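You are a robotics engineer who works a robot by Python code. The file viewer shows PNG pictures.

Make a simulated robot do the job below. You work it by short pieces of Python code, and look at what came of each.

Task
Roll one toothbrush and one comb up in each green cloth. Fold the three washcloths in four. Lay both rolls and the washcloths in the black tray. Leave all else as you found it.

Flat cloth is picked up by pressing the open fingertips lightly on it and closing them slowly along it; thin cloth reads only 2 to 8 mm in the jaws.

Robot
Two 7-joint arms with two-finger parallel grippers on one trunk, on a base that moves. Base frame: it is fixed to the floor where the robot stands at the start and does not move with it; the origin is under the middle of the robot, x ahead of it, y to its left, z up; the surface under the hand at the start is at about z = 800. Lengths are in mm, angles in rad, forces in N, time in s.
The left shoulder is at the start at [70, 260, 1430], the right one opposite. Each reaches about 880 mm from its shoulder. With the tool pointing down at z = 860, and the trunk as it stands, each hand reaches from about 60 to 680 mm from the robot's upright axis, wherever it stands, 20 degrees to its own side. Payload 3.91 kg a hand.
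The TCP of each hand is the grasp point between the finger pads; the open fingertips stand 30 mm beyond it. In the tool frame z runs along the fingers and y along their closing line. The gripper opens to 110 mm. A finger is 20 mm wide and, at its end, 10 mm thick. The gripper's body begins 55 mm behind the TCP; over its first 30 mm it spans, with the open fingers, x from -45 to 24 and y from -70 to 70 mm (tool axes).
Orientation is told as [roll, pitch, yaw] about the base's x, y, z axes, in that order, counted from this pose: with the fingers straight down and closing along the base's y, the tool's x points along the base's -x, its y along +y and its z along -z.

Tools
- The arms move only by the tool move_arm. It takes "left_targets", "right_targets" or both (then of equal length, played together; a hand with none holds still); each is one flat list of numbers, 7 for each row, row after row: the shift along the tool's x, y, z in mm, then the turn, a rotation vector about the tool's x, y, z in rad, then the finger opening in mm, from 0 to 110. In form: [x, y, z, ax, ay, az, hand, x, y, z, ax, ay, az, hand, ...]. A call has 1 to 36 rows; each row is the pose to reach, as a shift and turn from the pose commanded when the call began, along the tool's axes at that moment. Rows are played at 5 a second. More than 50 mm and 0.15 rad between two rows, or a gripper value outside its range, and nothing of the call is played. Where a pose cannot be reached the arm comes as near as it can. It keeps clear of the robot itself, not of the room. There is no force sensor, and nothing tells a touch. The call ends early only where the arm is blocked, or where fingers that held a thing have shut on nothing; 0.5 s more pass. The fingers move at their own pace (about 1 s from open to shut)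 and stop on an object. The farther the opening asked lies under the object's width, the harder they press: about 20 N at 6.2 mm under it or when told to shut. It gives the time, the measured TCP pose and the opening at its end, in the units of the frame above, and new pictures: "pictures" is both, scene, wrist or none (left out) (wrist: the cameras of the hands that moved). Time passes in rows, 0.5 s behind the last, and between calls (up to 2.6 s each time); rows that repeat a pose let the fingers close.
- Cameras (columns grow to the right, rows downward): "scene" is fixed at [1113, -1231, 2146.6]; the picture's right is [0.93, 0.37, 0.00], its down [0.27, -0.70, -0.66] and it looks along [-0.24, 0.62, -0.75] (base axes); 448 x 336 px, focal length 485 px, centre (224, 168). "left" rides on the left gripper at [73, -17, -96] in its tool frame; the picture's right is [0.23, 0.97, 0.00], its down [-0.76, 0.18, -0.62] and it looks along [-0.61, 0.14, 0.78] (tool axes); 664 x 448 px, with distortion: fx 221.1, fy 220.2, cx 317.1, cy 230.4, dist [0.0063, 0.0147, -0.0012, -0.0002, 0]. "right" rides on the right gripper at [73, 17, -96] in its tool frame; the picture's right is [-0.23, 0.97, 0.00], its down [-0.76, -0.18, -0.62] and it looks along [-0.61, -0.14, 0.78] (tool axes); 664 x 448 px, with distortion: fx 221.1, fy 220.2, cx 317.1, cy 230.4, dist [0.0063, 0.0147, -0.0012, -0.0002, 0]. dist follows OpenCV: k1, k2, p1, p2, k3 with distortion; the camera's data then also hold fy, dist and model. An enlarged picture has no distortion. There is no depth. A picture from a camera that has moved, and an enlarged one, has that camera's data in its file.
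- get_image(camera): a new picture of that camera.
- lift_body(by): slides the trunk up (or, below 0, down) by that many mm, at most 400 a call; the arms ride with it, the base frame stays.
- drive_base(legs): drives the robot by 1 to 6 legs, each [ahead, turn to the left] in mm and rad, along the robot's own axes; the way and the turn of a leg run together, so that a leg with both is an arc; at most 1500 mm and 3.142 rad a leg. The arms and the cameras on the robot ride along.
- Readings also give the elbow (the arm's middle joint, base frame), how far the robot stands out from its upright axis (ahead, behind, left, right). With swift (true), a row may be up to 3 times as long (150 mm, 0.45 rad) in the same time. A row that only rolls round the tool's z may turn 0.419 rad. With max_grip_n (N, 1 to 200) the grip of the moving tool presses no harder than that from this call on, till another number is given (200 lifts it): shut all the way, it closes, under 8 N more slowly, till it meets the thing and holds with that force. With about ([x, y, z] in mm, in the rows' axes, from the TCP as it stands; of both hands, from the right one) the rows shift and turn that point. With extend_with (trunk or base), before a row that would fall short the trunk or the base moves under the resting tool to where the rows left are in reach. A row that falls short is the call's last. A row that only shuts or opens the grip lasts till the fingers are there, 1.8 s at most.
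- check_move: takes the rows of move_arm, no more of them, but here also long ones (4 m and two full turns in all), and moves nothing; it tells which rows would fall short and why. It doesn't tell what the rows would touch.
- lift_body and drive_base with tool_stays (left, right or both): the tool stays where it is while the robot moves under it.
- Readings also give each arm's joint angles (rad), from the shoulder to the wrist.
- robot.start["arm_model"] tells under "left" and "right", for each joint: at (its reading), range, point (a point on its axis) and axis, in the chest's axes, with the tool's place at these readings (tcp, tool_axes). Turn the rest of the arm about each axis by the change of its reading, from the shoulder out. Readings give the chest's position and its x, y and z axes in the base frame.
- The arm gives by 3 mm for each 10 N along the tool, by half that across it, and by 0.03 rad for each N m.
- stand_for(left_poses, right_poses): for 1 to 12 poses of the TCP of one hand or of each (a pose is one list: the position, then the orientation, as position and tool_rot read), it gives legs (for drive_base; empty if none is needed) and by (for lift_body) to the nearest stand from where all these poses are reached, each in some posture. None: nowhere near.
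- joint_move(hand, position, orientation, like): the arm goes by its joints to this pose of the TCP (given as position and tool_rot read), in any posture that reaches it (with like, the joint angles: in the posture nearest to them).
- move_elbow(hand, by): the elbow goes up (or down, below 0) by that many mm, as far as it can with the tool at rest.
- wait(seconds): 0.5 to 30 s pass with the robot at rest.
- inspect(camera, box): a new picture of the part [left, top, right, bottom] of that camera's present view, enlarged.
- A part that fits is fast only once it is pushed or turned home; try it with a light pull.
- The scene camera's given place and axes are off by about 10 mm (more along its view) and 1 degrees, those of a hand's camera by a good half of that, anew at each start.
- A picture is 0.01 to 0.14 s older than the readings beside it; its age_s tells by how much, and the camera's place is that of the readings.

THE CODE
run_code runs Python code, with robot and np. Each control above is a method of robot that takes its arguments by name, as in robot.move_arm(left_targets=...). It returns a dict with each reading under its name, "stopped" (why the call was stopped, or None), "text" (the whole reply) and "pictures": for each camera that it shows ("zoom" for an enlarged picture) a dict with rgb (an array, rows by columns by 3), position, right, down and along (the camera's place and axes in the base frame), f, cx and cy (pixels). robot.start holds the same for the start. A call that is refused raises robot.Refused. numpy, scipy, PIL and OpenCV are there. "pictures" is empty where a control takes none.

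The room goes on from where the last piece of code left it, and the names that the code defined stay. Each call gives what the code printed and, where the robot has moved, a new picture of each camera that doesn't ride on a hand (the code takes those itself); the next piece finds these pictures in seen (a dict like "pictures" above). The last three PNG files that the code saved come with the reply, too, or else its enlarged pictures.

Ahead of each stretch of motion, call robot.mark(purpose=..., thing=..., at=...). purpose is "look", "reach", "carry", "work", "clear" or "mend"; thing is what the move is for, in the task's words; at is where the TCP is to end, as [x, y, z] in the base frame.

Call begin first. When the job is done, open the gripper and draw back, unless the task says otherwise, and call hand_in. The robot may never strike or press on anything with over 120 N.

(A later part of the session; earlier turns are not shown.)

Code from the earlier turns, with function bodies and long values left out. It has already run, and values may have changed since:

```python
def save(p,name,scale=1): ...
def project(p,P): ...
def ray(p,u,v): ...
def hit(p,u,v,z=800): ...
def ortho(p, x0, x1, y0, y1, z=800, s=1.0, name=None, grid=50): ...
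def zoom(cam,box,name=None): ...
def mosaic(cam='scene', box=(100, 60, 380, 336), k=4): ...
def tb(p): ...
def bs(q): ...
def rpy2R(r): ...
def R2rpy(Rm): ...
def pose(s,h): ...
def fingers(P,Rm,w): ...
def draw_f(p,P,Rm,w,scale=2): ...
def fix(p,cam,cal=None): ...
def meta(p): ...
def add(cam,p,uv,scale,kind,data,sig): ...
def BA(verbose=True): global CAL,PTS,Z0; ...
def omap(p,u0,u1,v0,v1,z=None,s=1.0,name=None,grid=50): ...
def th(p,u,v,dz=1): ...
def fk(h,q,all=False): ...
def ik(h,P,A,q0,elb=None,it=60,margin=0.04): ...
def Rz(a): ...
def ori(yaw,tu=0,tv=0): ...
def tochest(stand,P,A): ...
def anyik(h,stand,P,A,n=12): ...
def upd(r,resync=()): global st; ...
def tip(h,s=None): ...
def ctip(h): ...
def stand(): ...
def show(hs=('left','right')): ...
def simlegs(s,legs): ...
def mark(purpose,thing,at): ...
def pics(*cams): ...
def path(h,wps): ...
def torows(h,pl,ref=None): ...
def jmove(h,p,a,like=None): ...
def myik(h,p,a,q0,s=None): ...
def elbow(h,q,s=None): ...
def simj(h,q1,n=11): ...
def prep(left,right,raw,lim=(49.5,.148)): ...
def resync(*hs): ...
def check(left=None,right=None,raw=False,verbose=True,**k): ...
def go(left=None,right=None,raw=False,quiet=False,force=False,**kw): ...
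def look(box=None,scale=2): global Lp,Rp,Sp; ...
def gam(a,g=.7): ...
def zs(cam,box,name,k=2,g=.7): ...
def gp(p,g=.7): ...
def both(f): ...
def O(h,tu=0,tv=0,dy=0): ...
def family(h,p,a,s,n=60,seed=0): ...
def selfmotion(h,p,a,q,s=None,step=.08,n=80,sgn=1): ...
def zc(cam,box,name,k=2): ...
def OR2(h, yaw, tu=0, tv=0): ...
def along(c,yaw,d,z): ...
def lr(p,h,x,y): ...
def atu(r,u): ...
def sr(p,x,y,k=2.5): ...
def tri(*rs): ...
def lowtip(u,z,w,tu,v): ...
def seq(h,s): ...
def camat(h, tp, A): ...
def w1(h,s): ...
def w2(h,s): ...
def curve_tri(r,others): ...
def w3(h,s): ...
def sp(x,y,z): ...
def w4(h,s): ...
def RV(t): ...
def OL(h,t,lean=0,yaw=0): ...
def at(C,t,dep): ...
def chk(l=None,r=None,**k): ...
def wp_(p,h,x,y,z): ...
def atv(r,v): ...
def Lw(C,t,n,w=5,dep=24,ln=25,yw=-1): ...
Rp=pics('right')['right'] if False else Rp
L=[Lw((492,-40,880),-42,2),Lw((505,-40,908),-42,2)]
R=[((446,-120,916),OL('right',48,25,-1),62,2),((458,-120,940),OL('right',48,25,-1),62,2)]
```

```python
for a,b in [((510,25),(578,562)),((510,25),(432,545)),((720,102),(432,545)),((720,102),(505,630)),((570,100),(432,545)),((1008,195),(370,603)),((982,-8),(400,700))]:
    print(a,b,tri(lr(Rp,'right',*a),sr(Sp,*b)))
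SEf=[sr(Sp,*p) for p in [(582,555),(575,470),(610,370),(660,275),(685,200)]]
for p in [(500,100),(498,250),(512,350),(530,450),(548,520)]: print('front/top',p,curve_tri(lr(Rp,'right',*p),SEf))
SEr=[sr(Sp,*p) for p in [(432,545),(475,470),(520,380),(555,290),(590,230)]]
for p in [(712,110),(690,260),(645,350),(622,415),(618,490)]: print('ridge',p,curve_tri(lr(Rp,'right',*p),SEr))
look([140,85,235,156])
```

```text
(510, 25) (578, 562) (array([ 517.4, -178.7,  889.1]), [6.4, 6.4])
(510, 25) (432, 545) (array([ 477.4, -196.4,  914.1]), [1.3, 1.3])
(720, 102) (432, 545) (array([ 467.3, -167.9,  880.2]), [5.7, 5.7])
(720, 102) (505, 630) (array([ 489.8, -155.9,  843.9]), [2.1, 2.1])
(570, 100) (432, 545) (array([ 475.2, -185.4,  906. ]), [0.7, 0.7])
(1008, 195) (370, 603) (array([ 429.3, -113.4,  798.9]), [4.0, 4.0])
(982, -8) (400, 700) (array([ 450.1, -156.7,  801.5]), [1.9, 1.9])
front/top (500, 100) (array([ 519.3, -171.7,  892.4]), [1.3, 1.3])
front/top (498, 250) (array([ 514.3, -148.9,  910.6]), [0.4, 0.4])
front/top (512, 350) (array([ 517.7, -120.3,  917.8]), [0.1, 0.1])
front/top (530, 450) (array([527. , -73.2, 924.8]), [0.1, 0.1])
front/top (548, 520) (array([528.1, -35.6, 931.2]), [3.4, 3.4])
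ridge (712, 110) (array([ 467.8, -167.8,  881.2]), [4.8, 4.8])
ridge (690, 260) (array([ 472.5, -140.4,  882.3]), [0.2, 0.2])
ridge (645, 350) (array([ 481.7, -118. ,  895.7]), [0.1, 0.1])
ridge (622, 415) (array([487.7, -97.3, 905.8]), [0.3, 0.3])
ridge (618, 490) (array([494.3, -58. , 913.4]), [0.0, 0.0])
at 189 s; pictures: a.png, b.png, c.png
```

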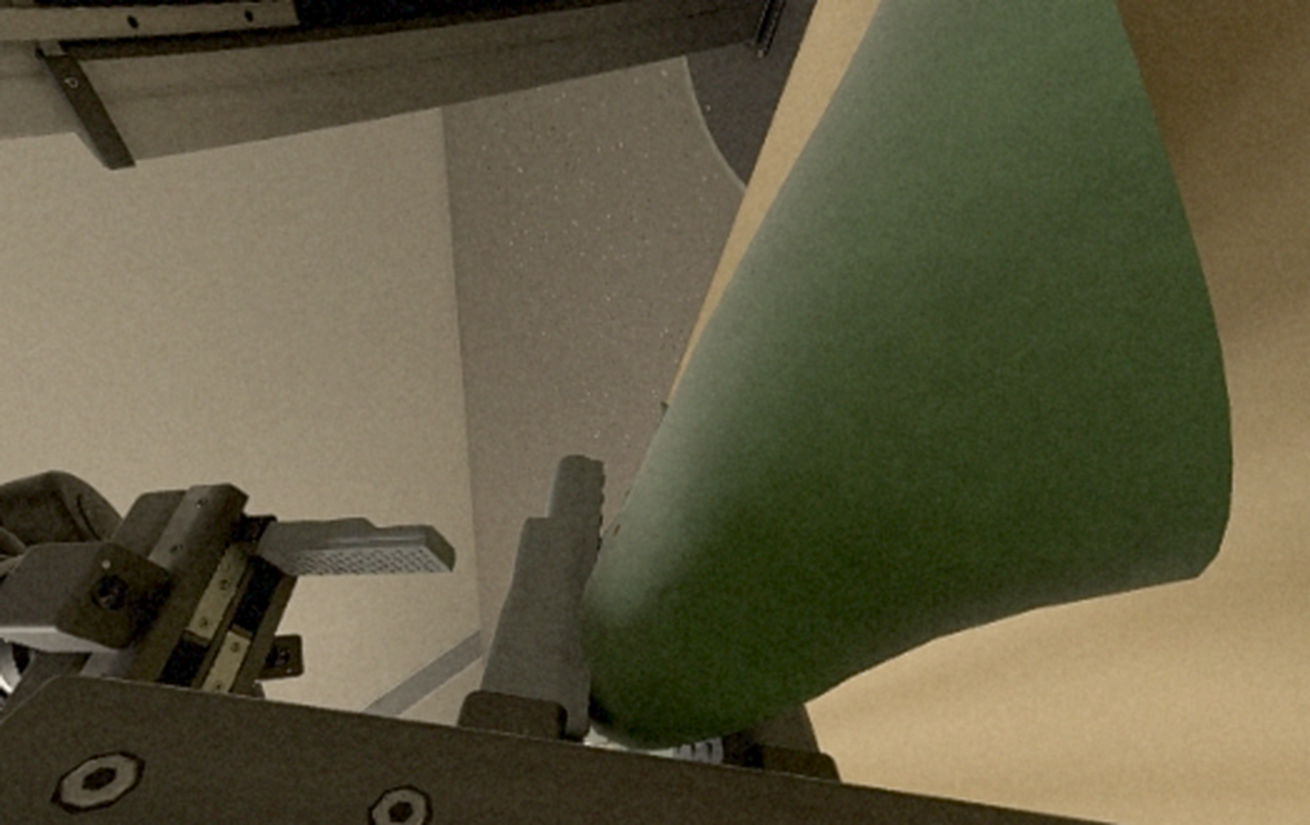

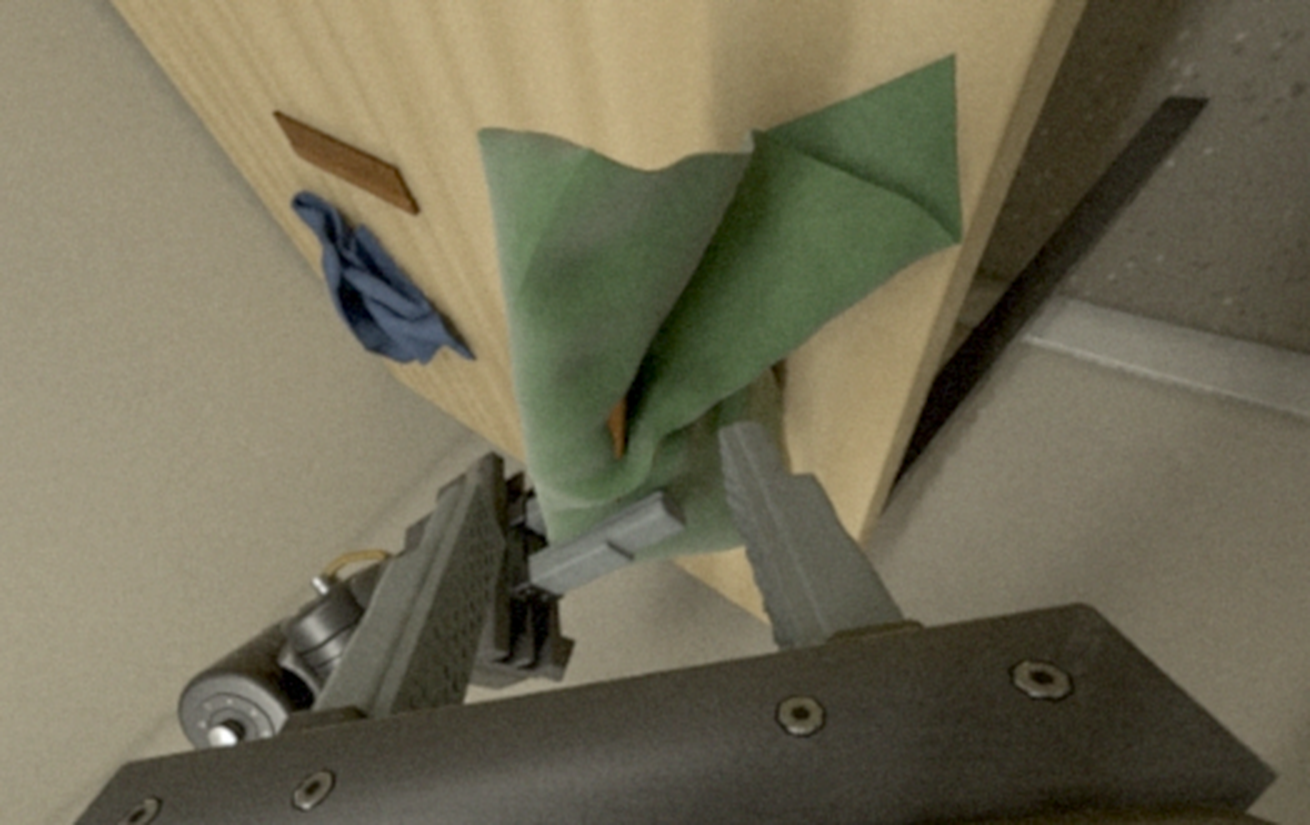

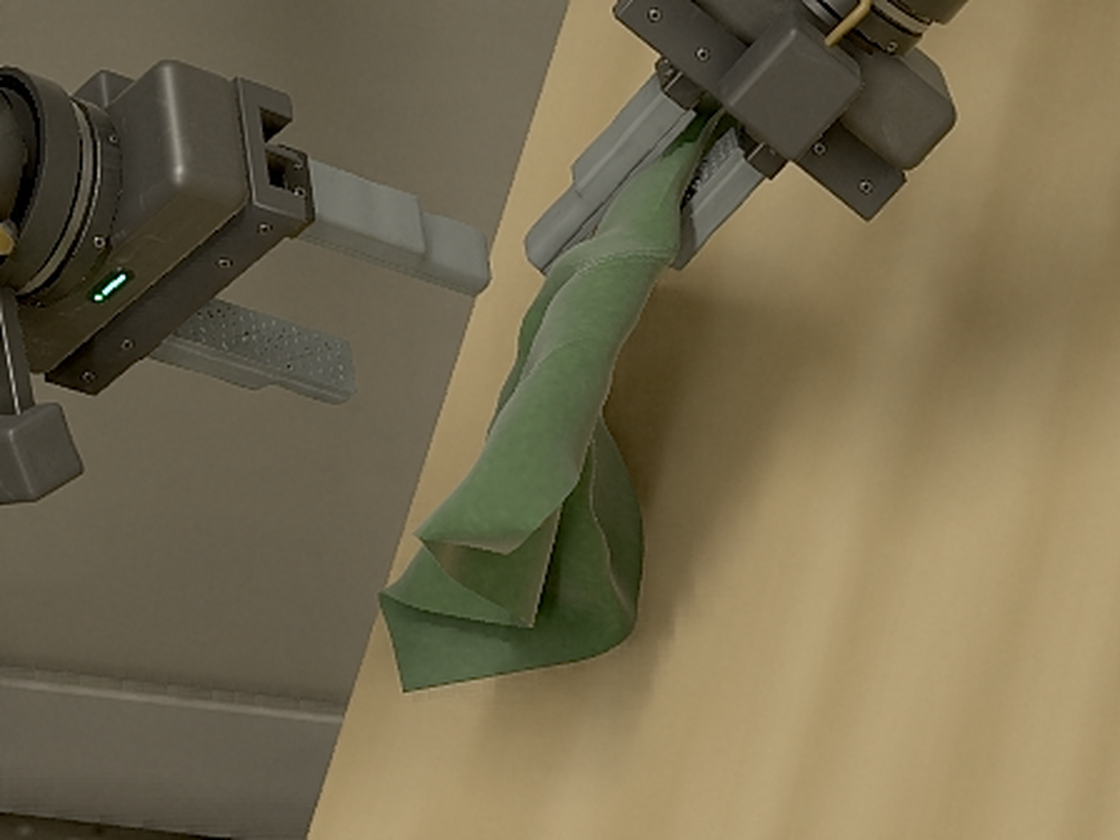

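```python
L=[Lw((545,-45,910),-10,4),Lw((610,-50,905),25,4),Lw((630,-52,885),42,2),Lw((590,-52,852),48,2),((565,-52,819.5),OL('left',48,25,-1),5,2)]
mark('mend','green cloth',L[-1][0])
r=go(L,None)
L=[((566,-52,823),OL('left',48,25,-1),27,2),((545,-42,838),OL('left',48,25,-1),30,2),((505,-25,872),OL('left',46,25,-1),36,2)]
r=go(L,None)
look([160,95,255,166])
```

```text
left tip [565.2 -52.6 819.4] err [ 0.2 -0.6 -0.1] rot err [ 0.3  0.2 -0.2] w 16.4 q [ 0.52  0.4  -1.86  1.51  0.63 -0.63 -0.33] elb [ 380.  294. 1113.]
t 193.7 stand [ 131.8  -81.9   -1.2 1430.1]
wall s 35.6
left tip [504.5 -24.1 872.7] err [-0.5  0.9  0.7] rot err [ 0.  -0.  -0.3] w 36.1 q [ 0.49  0.53 -1.93  1.84  0.85 -0.76 -0.56] elb [ 361.  340. 1124.]
t 196.0 stand [ 131.2  -81.6   -1.2 1429.8]
wall s 12.0
at 196 s; pictures: scene, a.png, b.png, c.png
```

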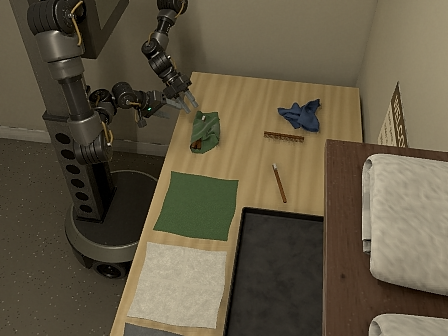

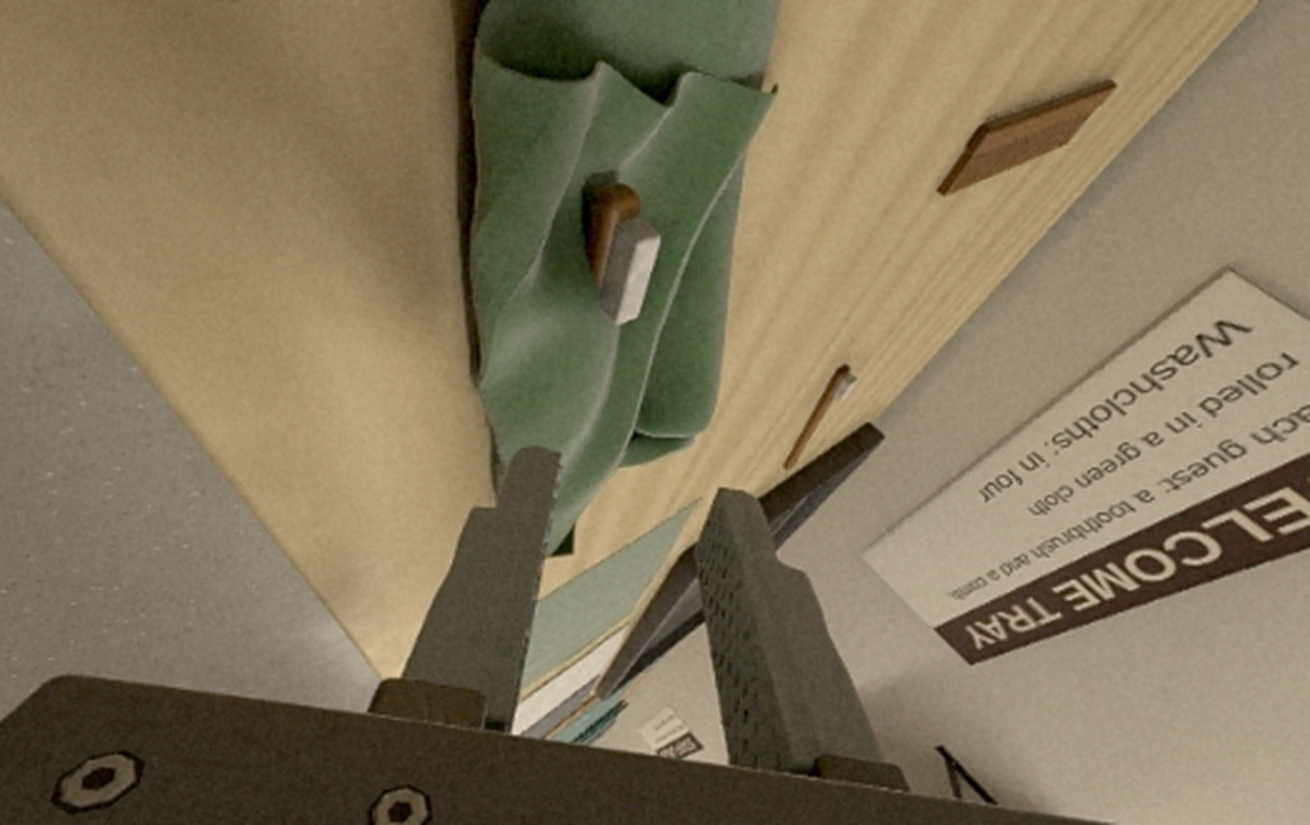

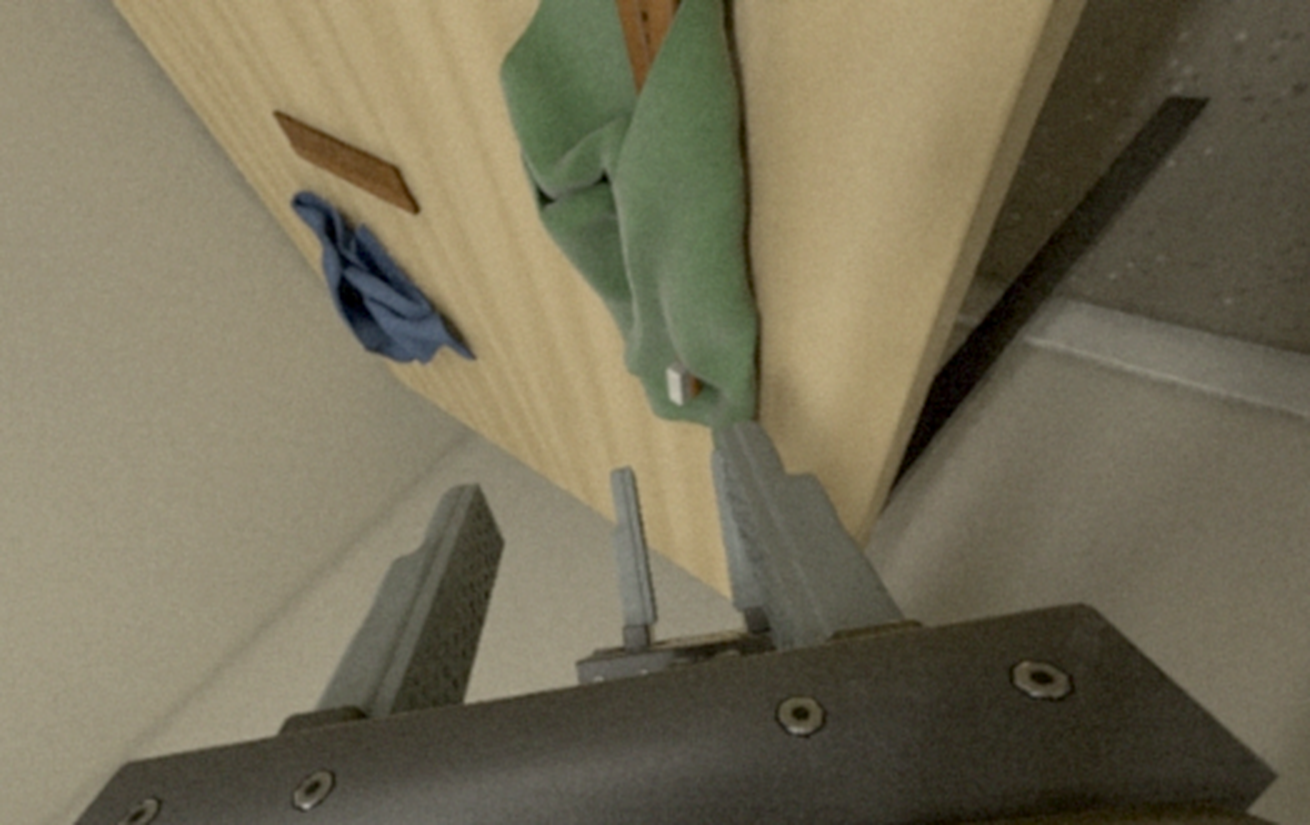

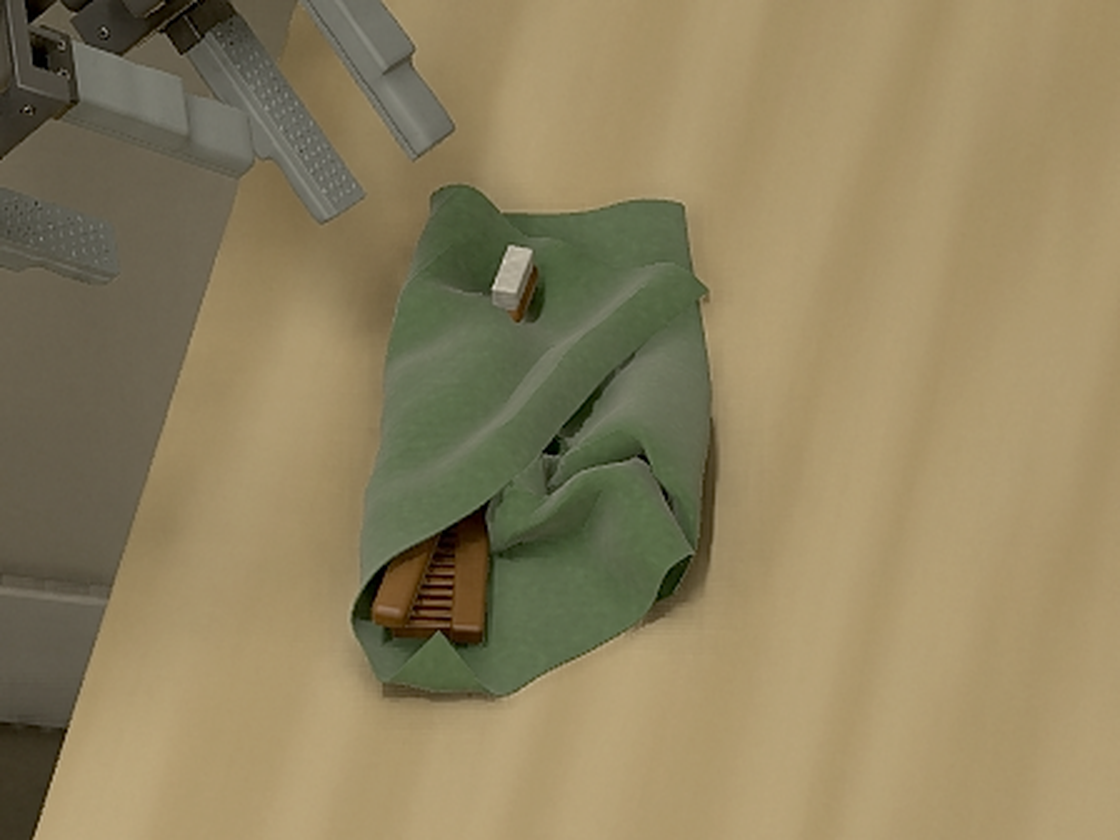

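```python
zs('scene',[185,108,225,158],'a.png',2,0.7)
zs('left',[240,20,400,230],'b.png',2,0.7)
Rp=fix(pics('right')['right'],'right') if False else Rp
zs('right',[250,0,400,190],'c.png',2,0.7)
print(tri(lr(Lp,'left',640,222),sr(Sp,522,247)), tri(lr(Lp,'left',628,322),sr(Sp,503,292)),tri(lr(Rp,'right',676,370),sr(Sp,503,292)))
for n,p in dict(tail=(388,615,817),combR=(392,635,808),combF=(482,640,809),A=(708,297,805),C=(683,205,803),B=(440,633,812),D=(690,555,815)).items(): print(n,sp(*p))
```

```text
(array([544. ,   4.8, 820.9]), [0.3, 0.3]) (array([542.9, -21.8, 824.4]), [0.7, 0.7]) (array([542.4, -22.7, 824.7]), [0.0, 0.0])
tail [ 530.4 -173.2  817. ]
combR [ 531.4 -173.4  808. ]
combF [ 561.1 -172.2  809. ]
A [609.    6.8 805. ]
C [592.9  55.1 803. ]
B [ 547.6 -174.   812. ]
D [ 623.3 -129.1  815. ]
at 196 s; pictures: a.png, b.png, c.png
```

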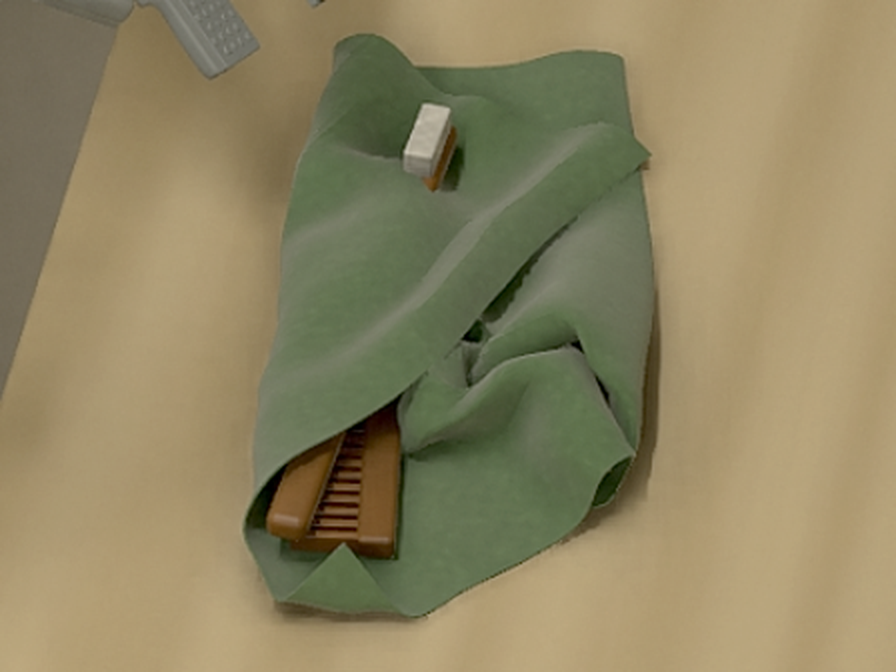

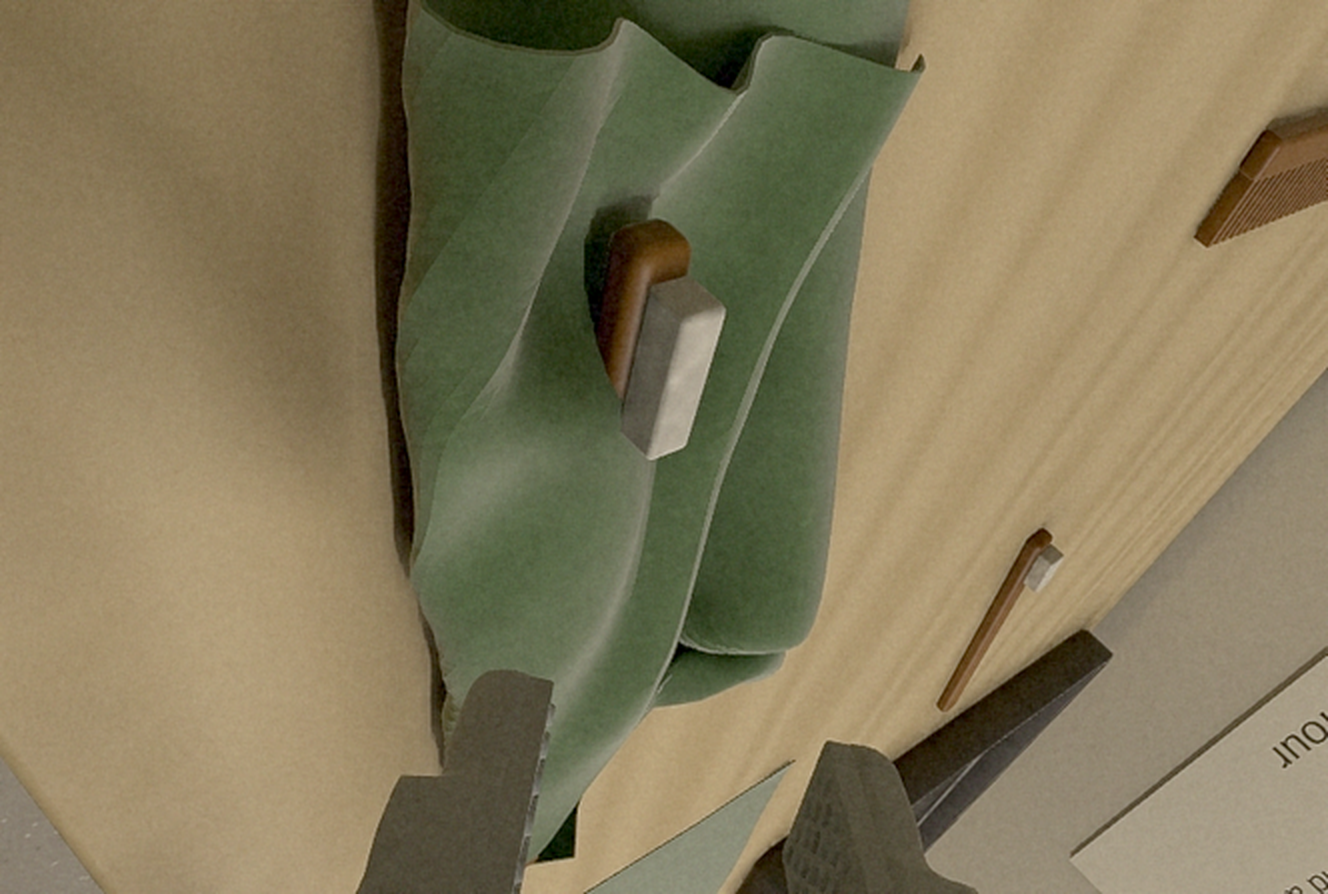

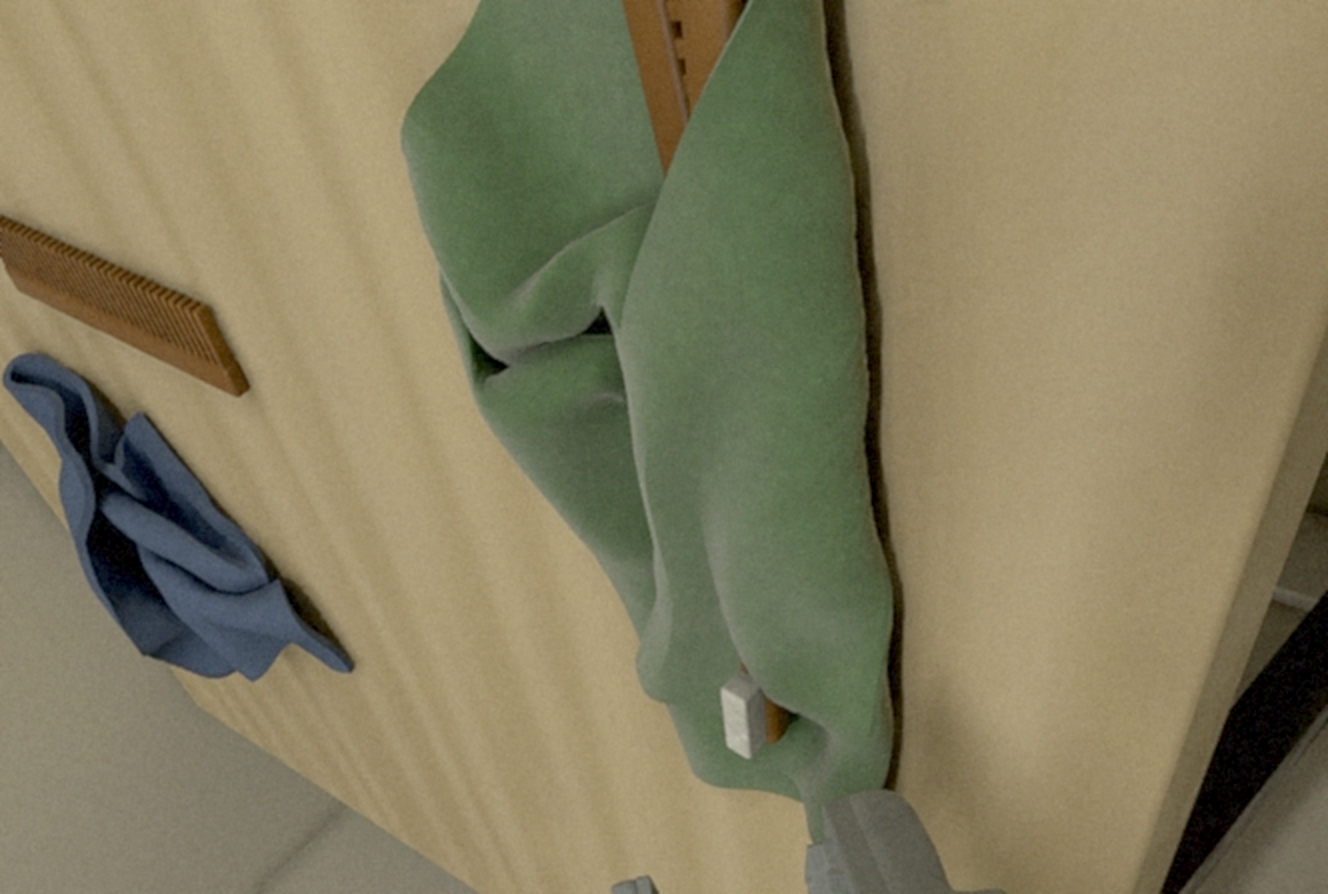

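```python
S2=mosaic('scene',(175,100,235,165),6) 
m=omap(S2,470,680,-230,100,z=810,s=3.0,name='a.png',grid=25)
print(sp(487,515,809),wp_(Rp,'right',615,0,809),wp_(Rp,'right',637,88,809))
```

```text
[ 552.7 -114.7  809. ] [ 560.5 -155.9  809. ] [ 556.2 -133.7  809. ]
at 196 s; pictures: a.png
```

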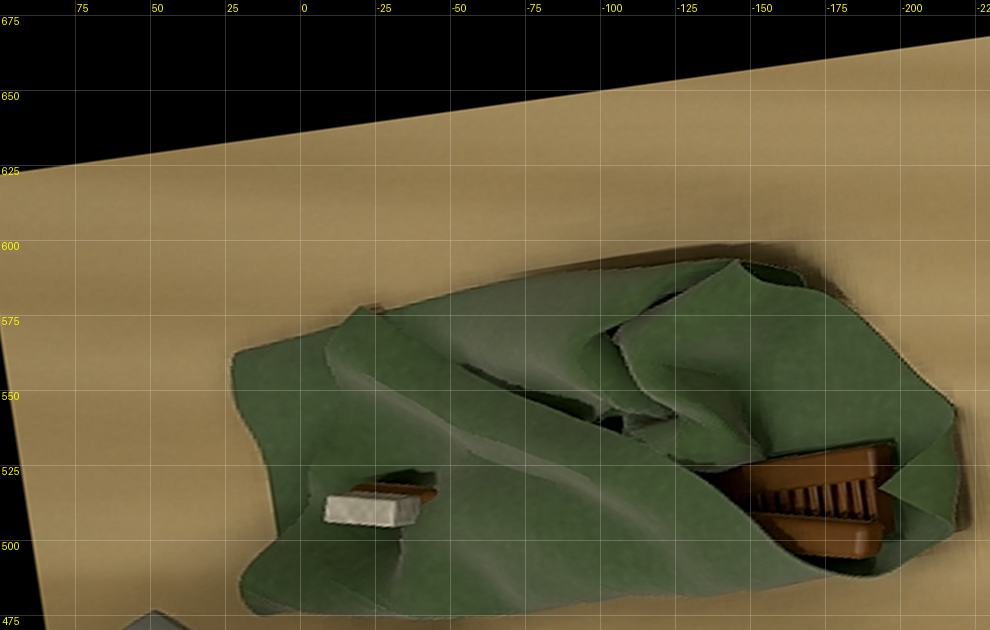

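```python
AB=OL('left',8,16,-4.4); AP=OL('right',12,25,0)
L=[((520,-12,872),OL('left',28,20,-3),32,3),((542,-7,845),OL('left',11,16,-4.4),28,3),((543.3,-7,816),AB,26,2),((543.3,-7,815),AB,20,1),((543.3,-7,815),AB,14,1),((543.3,-7,815),AB,4,1)]
R=[((510,-100,895),OL('right',30,25,0),30,3),((556,-56,845),OL('right',14,25,0),6,3),((562,-50,815),AP,0,2),((562,-49,808),AP,0,1),((562,-49,805.5),AP,0,1),((562,-49,805.5),AP,0,1)]
mark('mend','toothbrush',(543.3,-7,815))
r=go(L,R,max_grip_n=12)
look([160,95,255,166])
```

```text
left tip [542.6  -6.8 816. ] err [-0.7  0.2  1. ] rot err [ 0.   0.  -0.2] w 11.4 q [ 0.75  0.44 -1.55  1.56 -0.78 -0.61  0.64] elb [ 454.  303. 1171.]
right tip [560.9 -48.3 807. ] err [-1.1  0.7  1.5] rot err [0.1 0.  0.1] w 0.0 q [ 0.66  0.21 -1.47  1.33 -0.59 -0.58  0.45] elb [ 429. -396. 1135.]
t 199.0 stand [ 131.   -81.8   -1.2 1429.9]
wall s 12.4
at 200 s; pictures: scene, a.png, b.png, c.png
```

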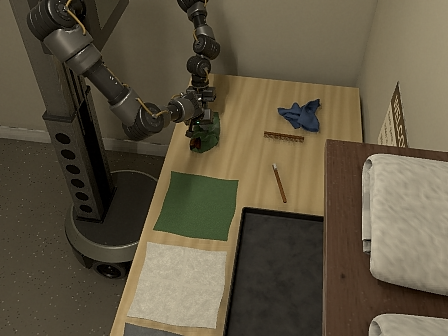

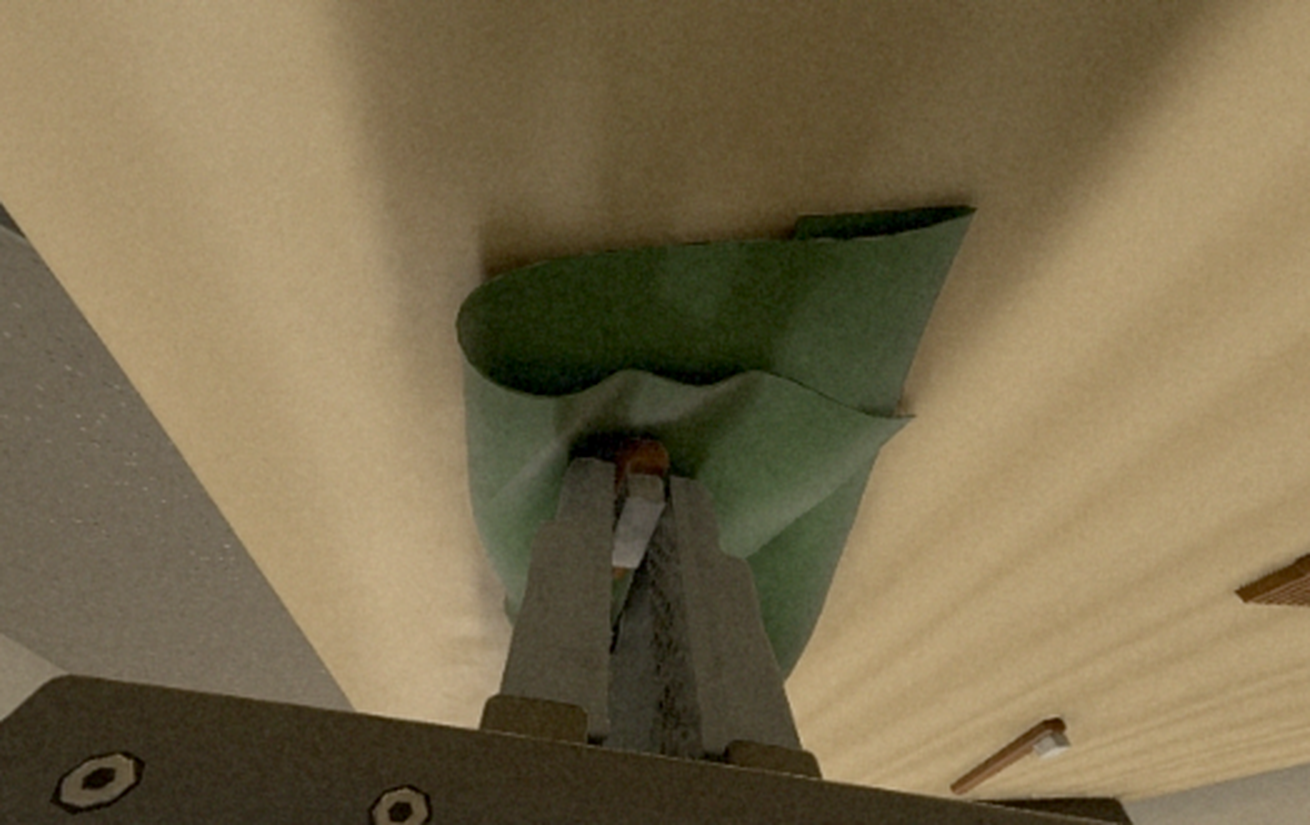

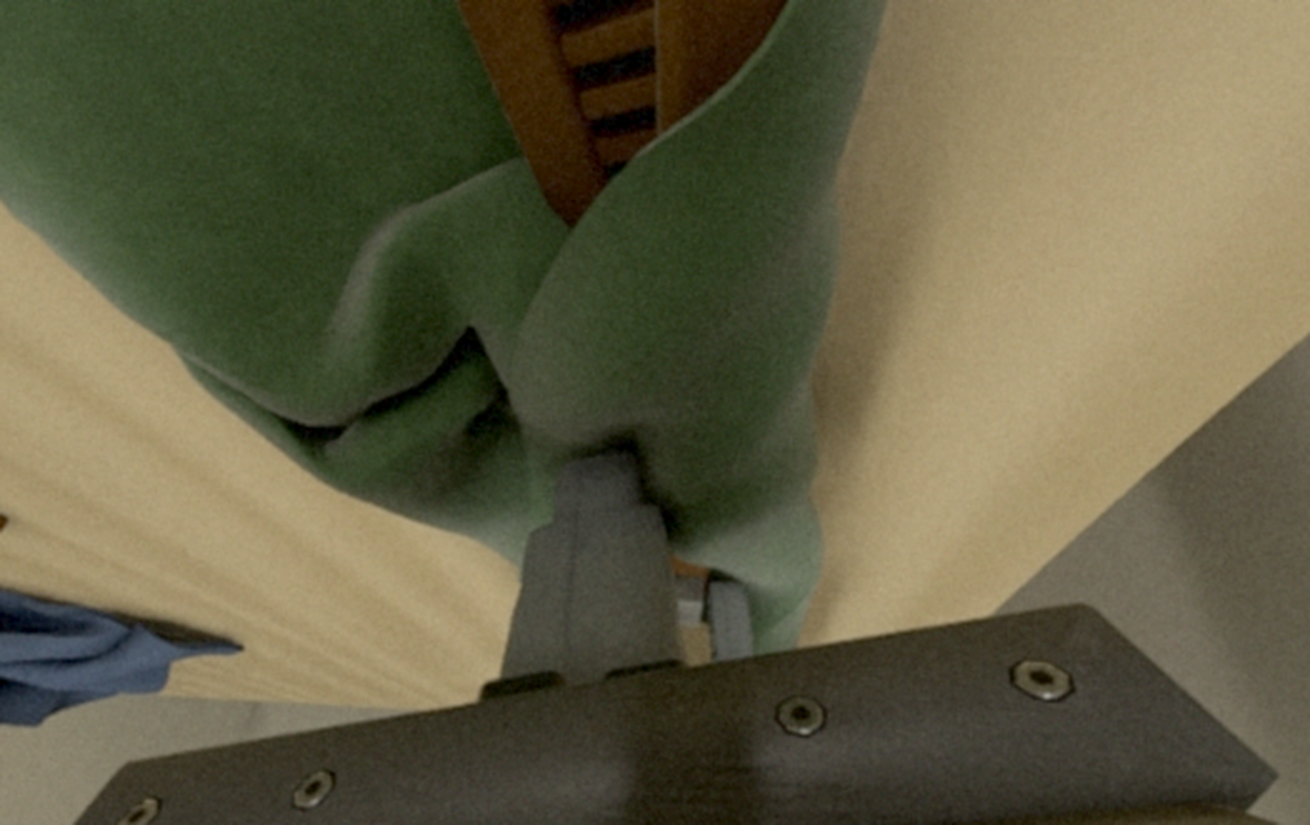

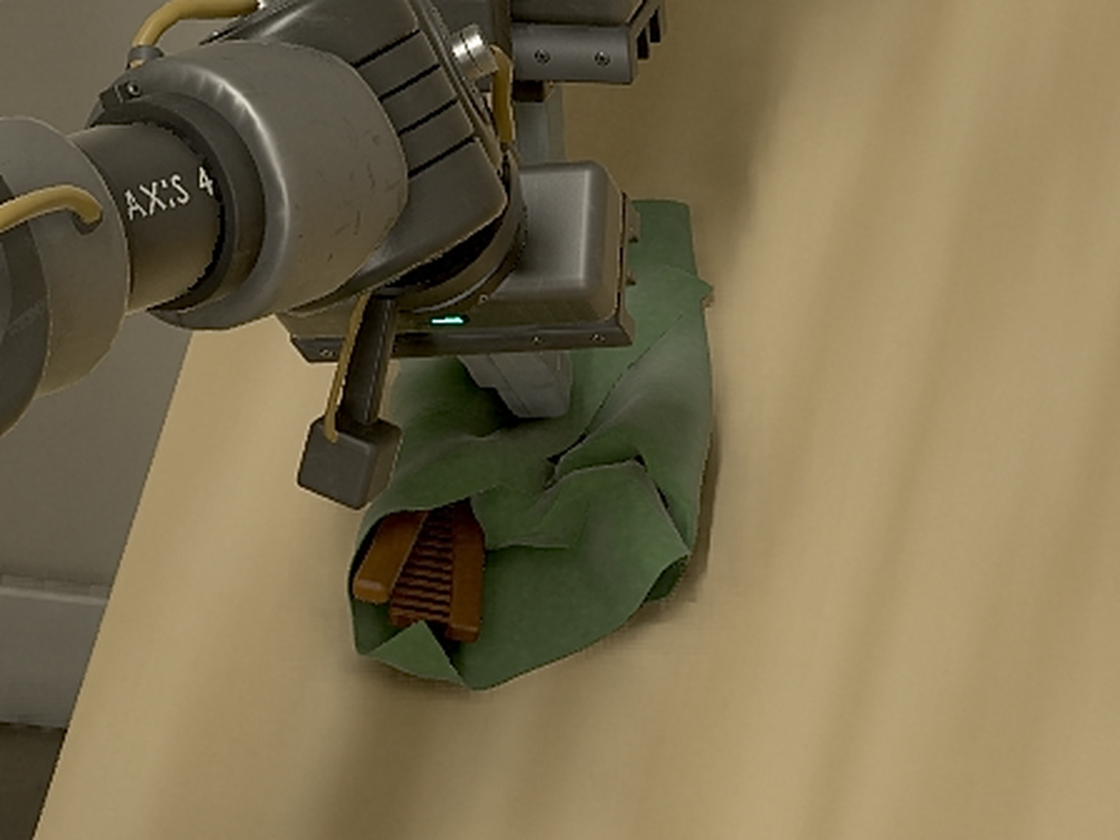

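```python
L=[((545,12,817),AB,4,2),((550,70,819),AB,4,3)]
mark('mend','toothbrush',(557,170,830))
r=go(L,None)
look([160,80,255,151])
```

```text
left tip [550.1  69.5 820.2] err [ 0.1 -0.5  1.2] rot err [ 0.   0.  -0.2] w 11.2 q [ 0.77  0.61 -1.55  1.62 -0.74 -0.52  0.56] elb [ 439.  362. 1193.]
t 201.2 stand [ 131.3  -82.    -1.2 1429.1]
wall s 14.1
at 201 s; pictures: scene, a.png, b.png, c.png
```

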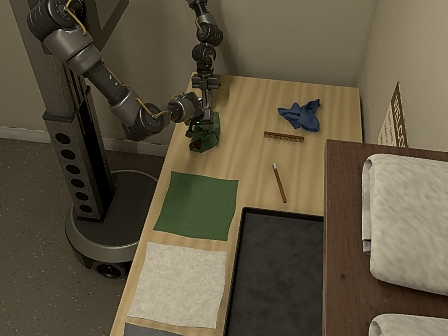

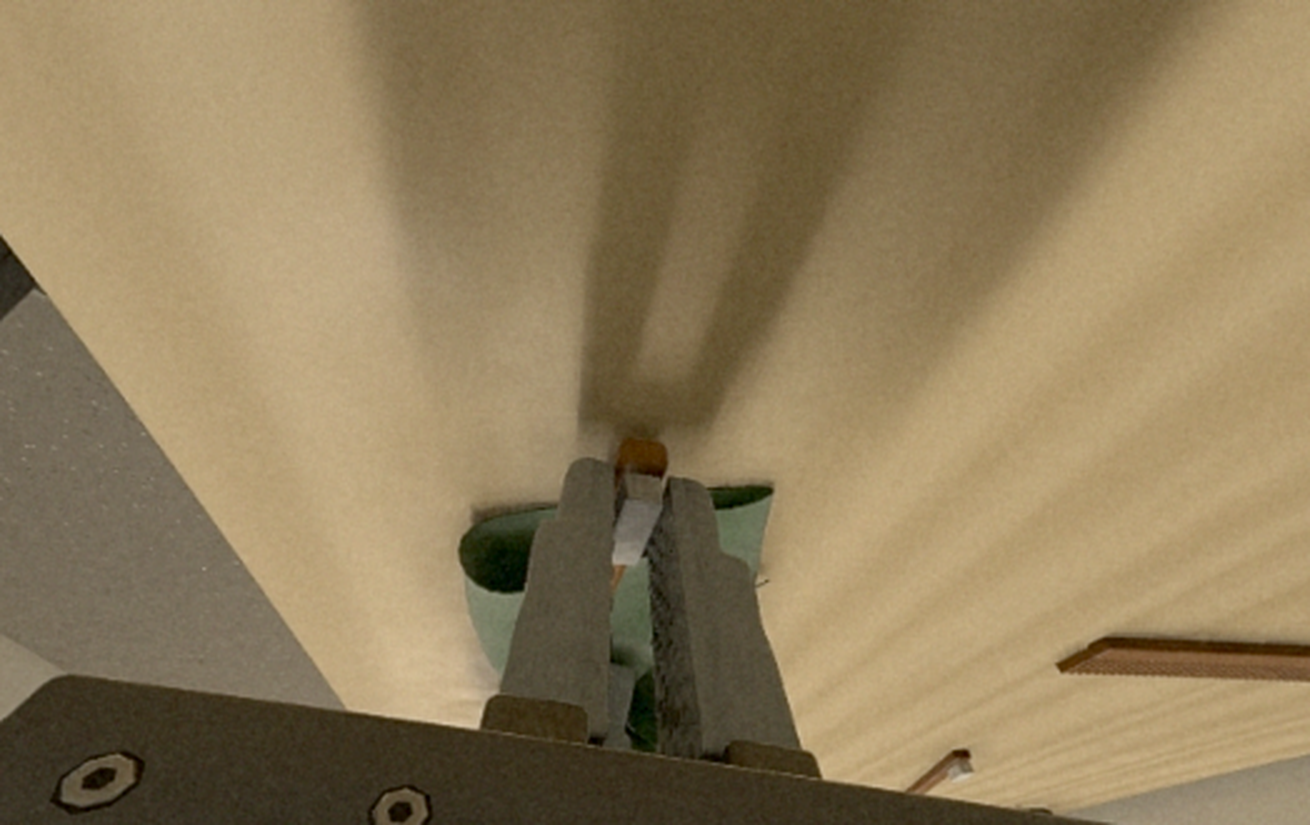

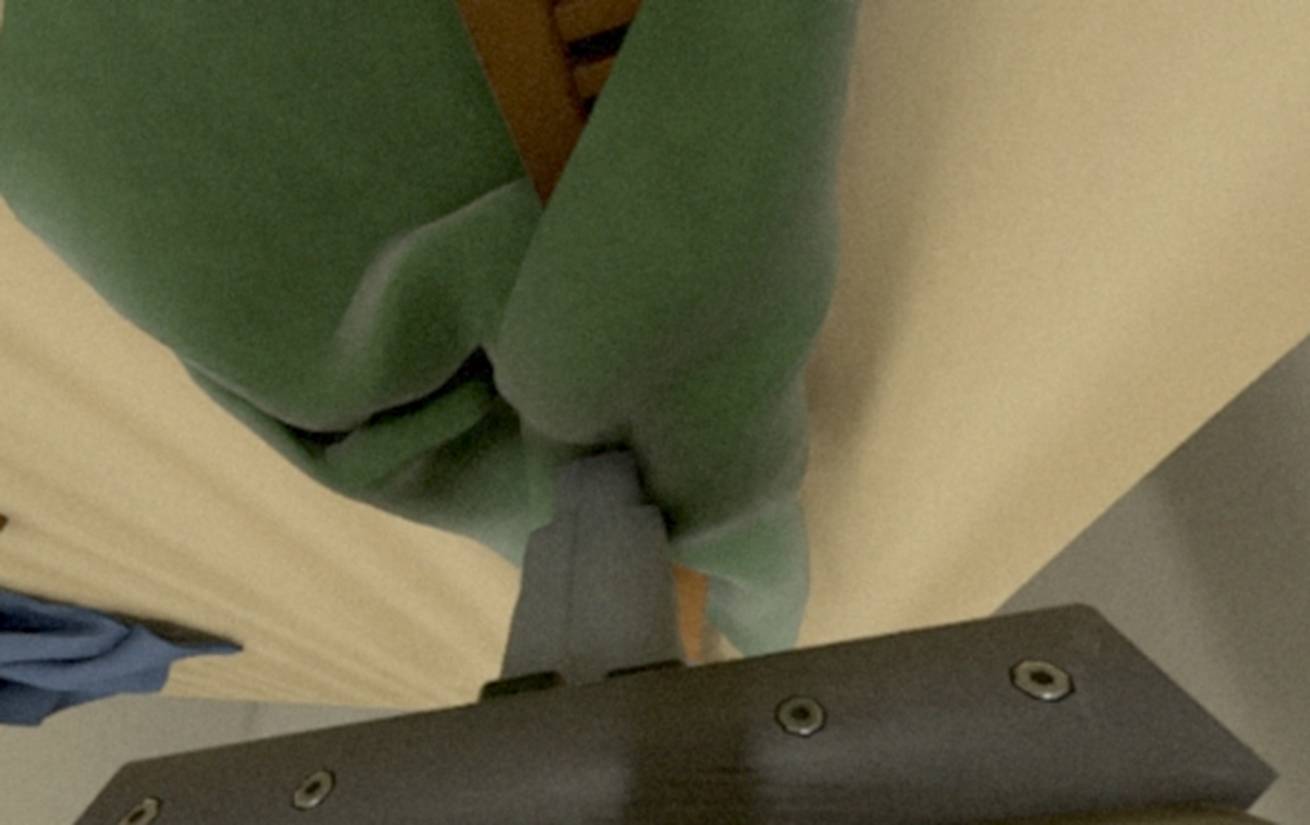

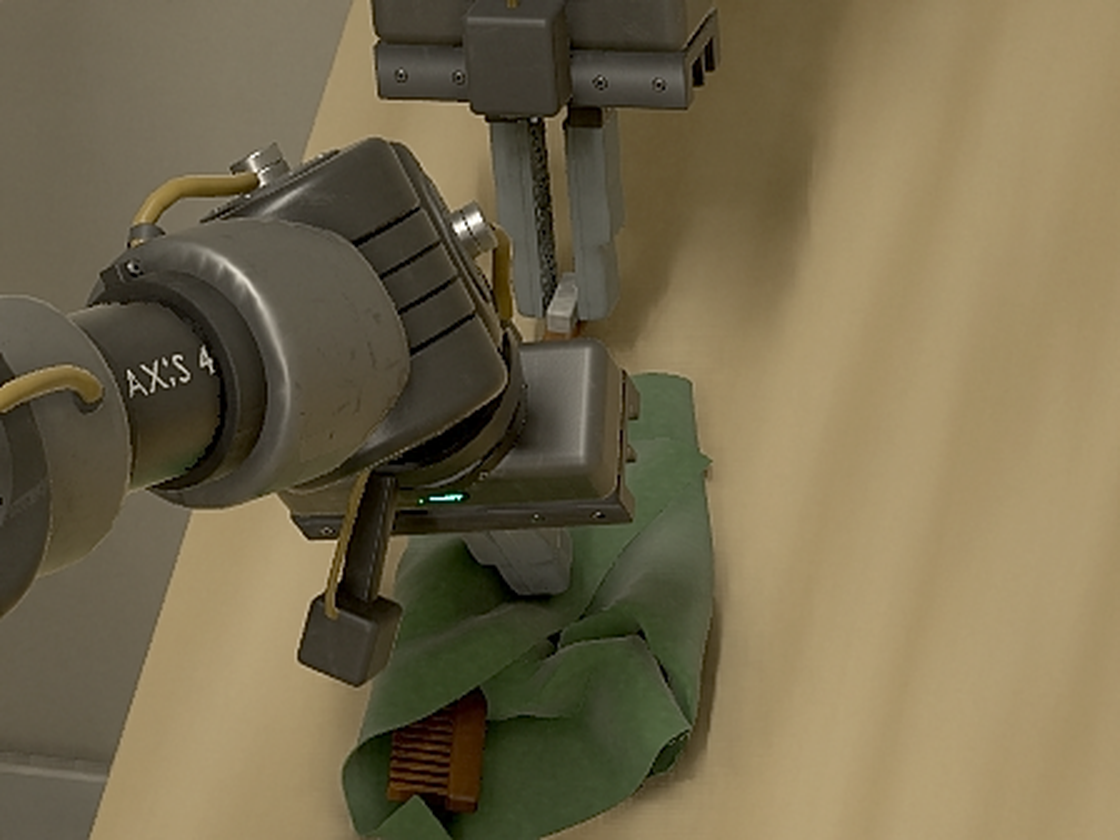

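```python
AB2=OL('left',8,8,-4.4)
L=[((554,120,828),OL('left',8,12,-4.4),4,2),((557,163,843),AB2,4,2)]
r=go(L,None)
L=[((545,160,868),OL('left',7,12,-3),4,2),((500,110,880),OL('left',5,15,-1),4,3),((475,70,880),OL('left',4,16,0),4,3)]
R=[((562,-54,830),AP,10,2),((555,-120,850),OL('right',8,28,4),40,3),((546,-172,840),OL('right',4,30,8),46,3)]
mark('mend','comb',(546,-172,840))
r=go(L,R)
look([160,95,255,166])
```

```text
left tip [557.4 163.1 843.8] err [0.4 0.1 0.8] rot err [ 0.1 -0.2  0.2] w 11.2 q [ 0.83  0.76 -1.57  1.7  -0.85 -0.56  0.61] elb [ 431.  409. 1230.]
t 202.6 stand [ 131.2  -81.8   -1.2 1430.8]
wall s 6.2
left tip [475.1  69.8 880.3] err [ 0.1 -0.2  0.3] rot err [-0.  -0.   0.1] w 11.2 q [ 0.79  0.69 -1.57  1.98 -0.93 -0.67  0.95] elb [ 432.  390. 1211.]
right tip [ 544.9 -172.   840.4] err [-1.1  0.   0.4] rot err [-0.3  0.   0. ] w 47.1 q [ 0.73  0.51 -1.41  1.5  -0.82 -0.26  0.44] elb [ 426. -505. 1176.]
t 205.0 stand [ 131.6  -82.    -1.2 1430. ]
wall s 6.1
at 205 s; pictures: scene, a.png, b.png, c.png
```

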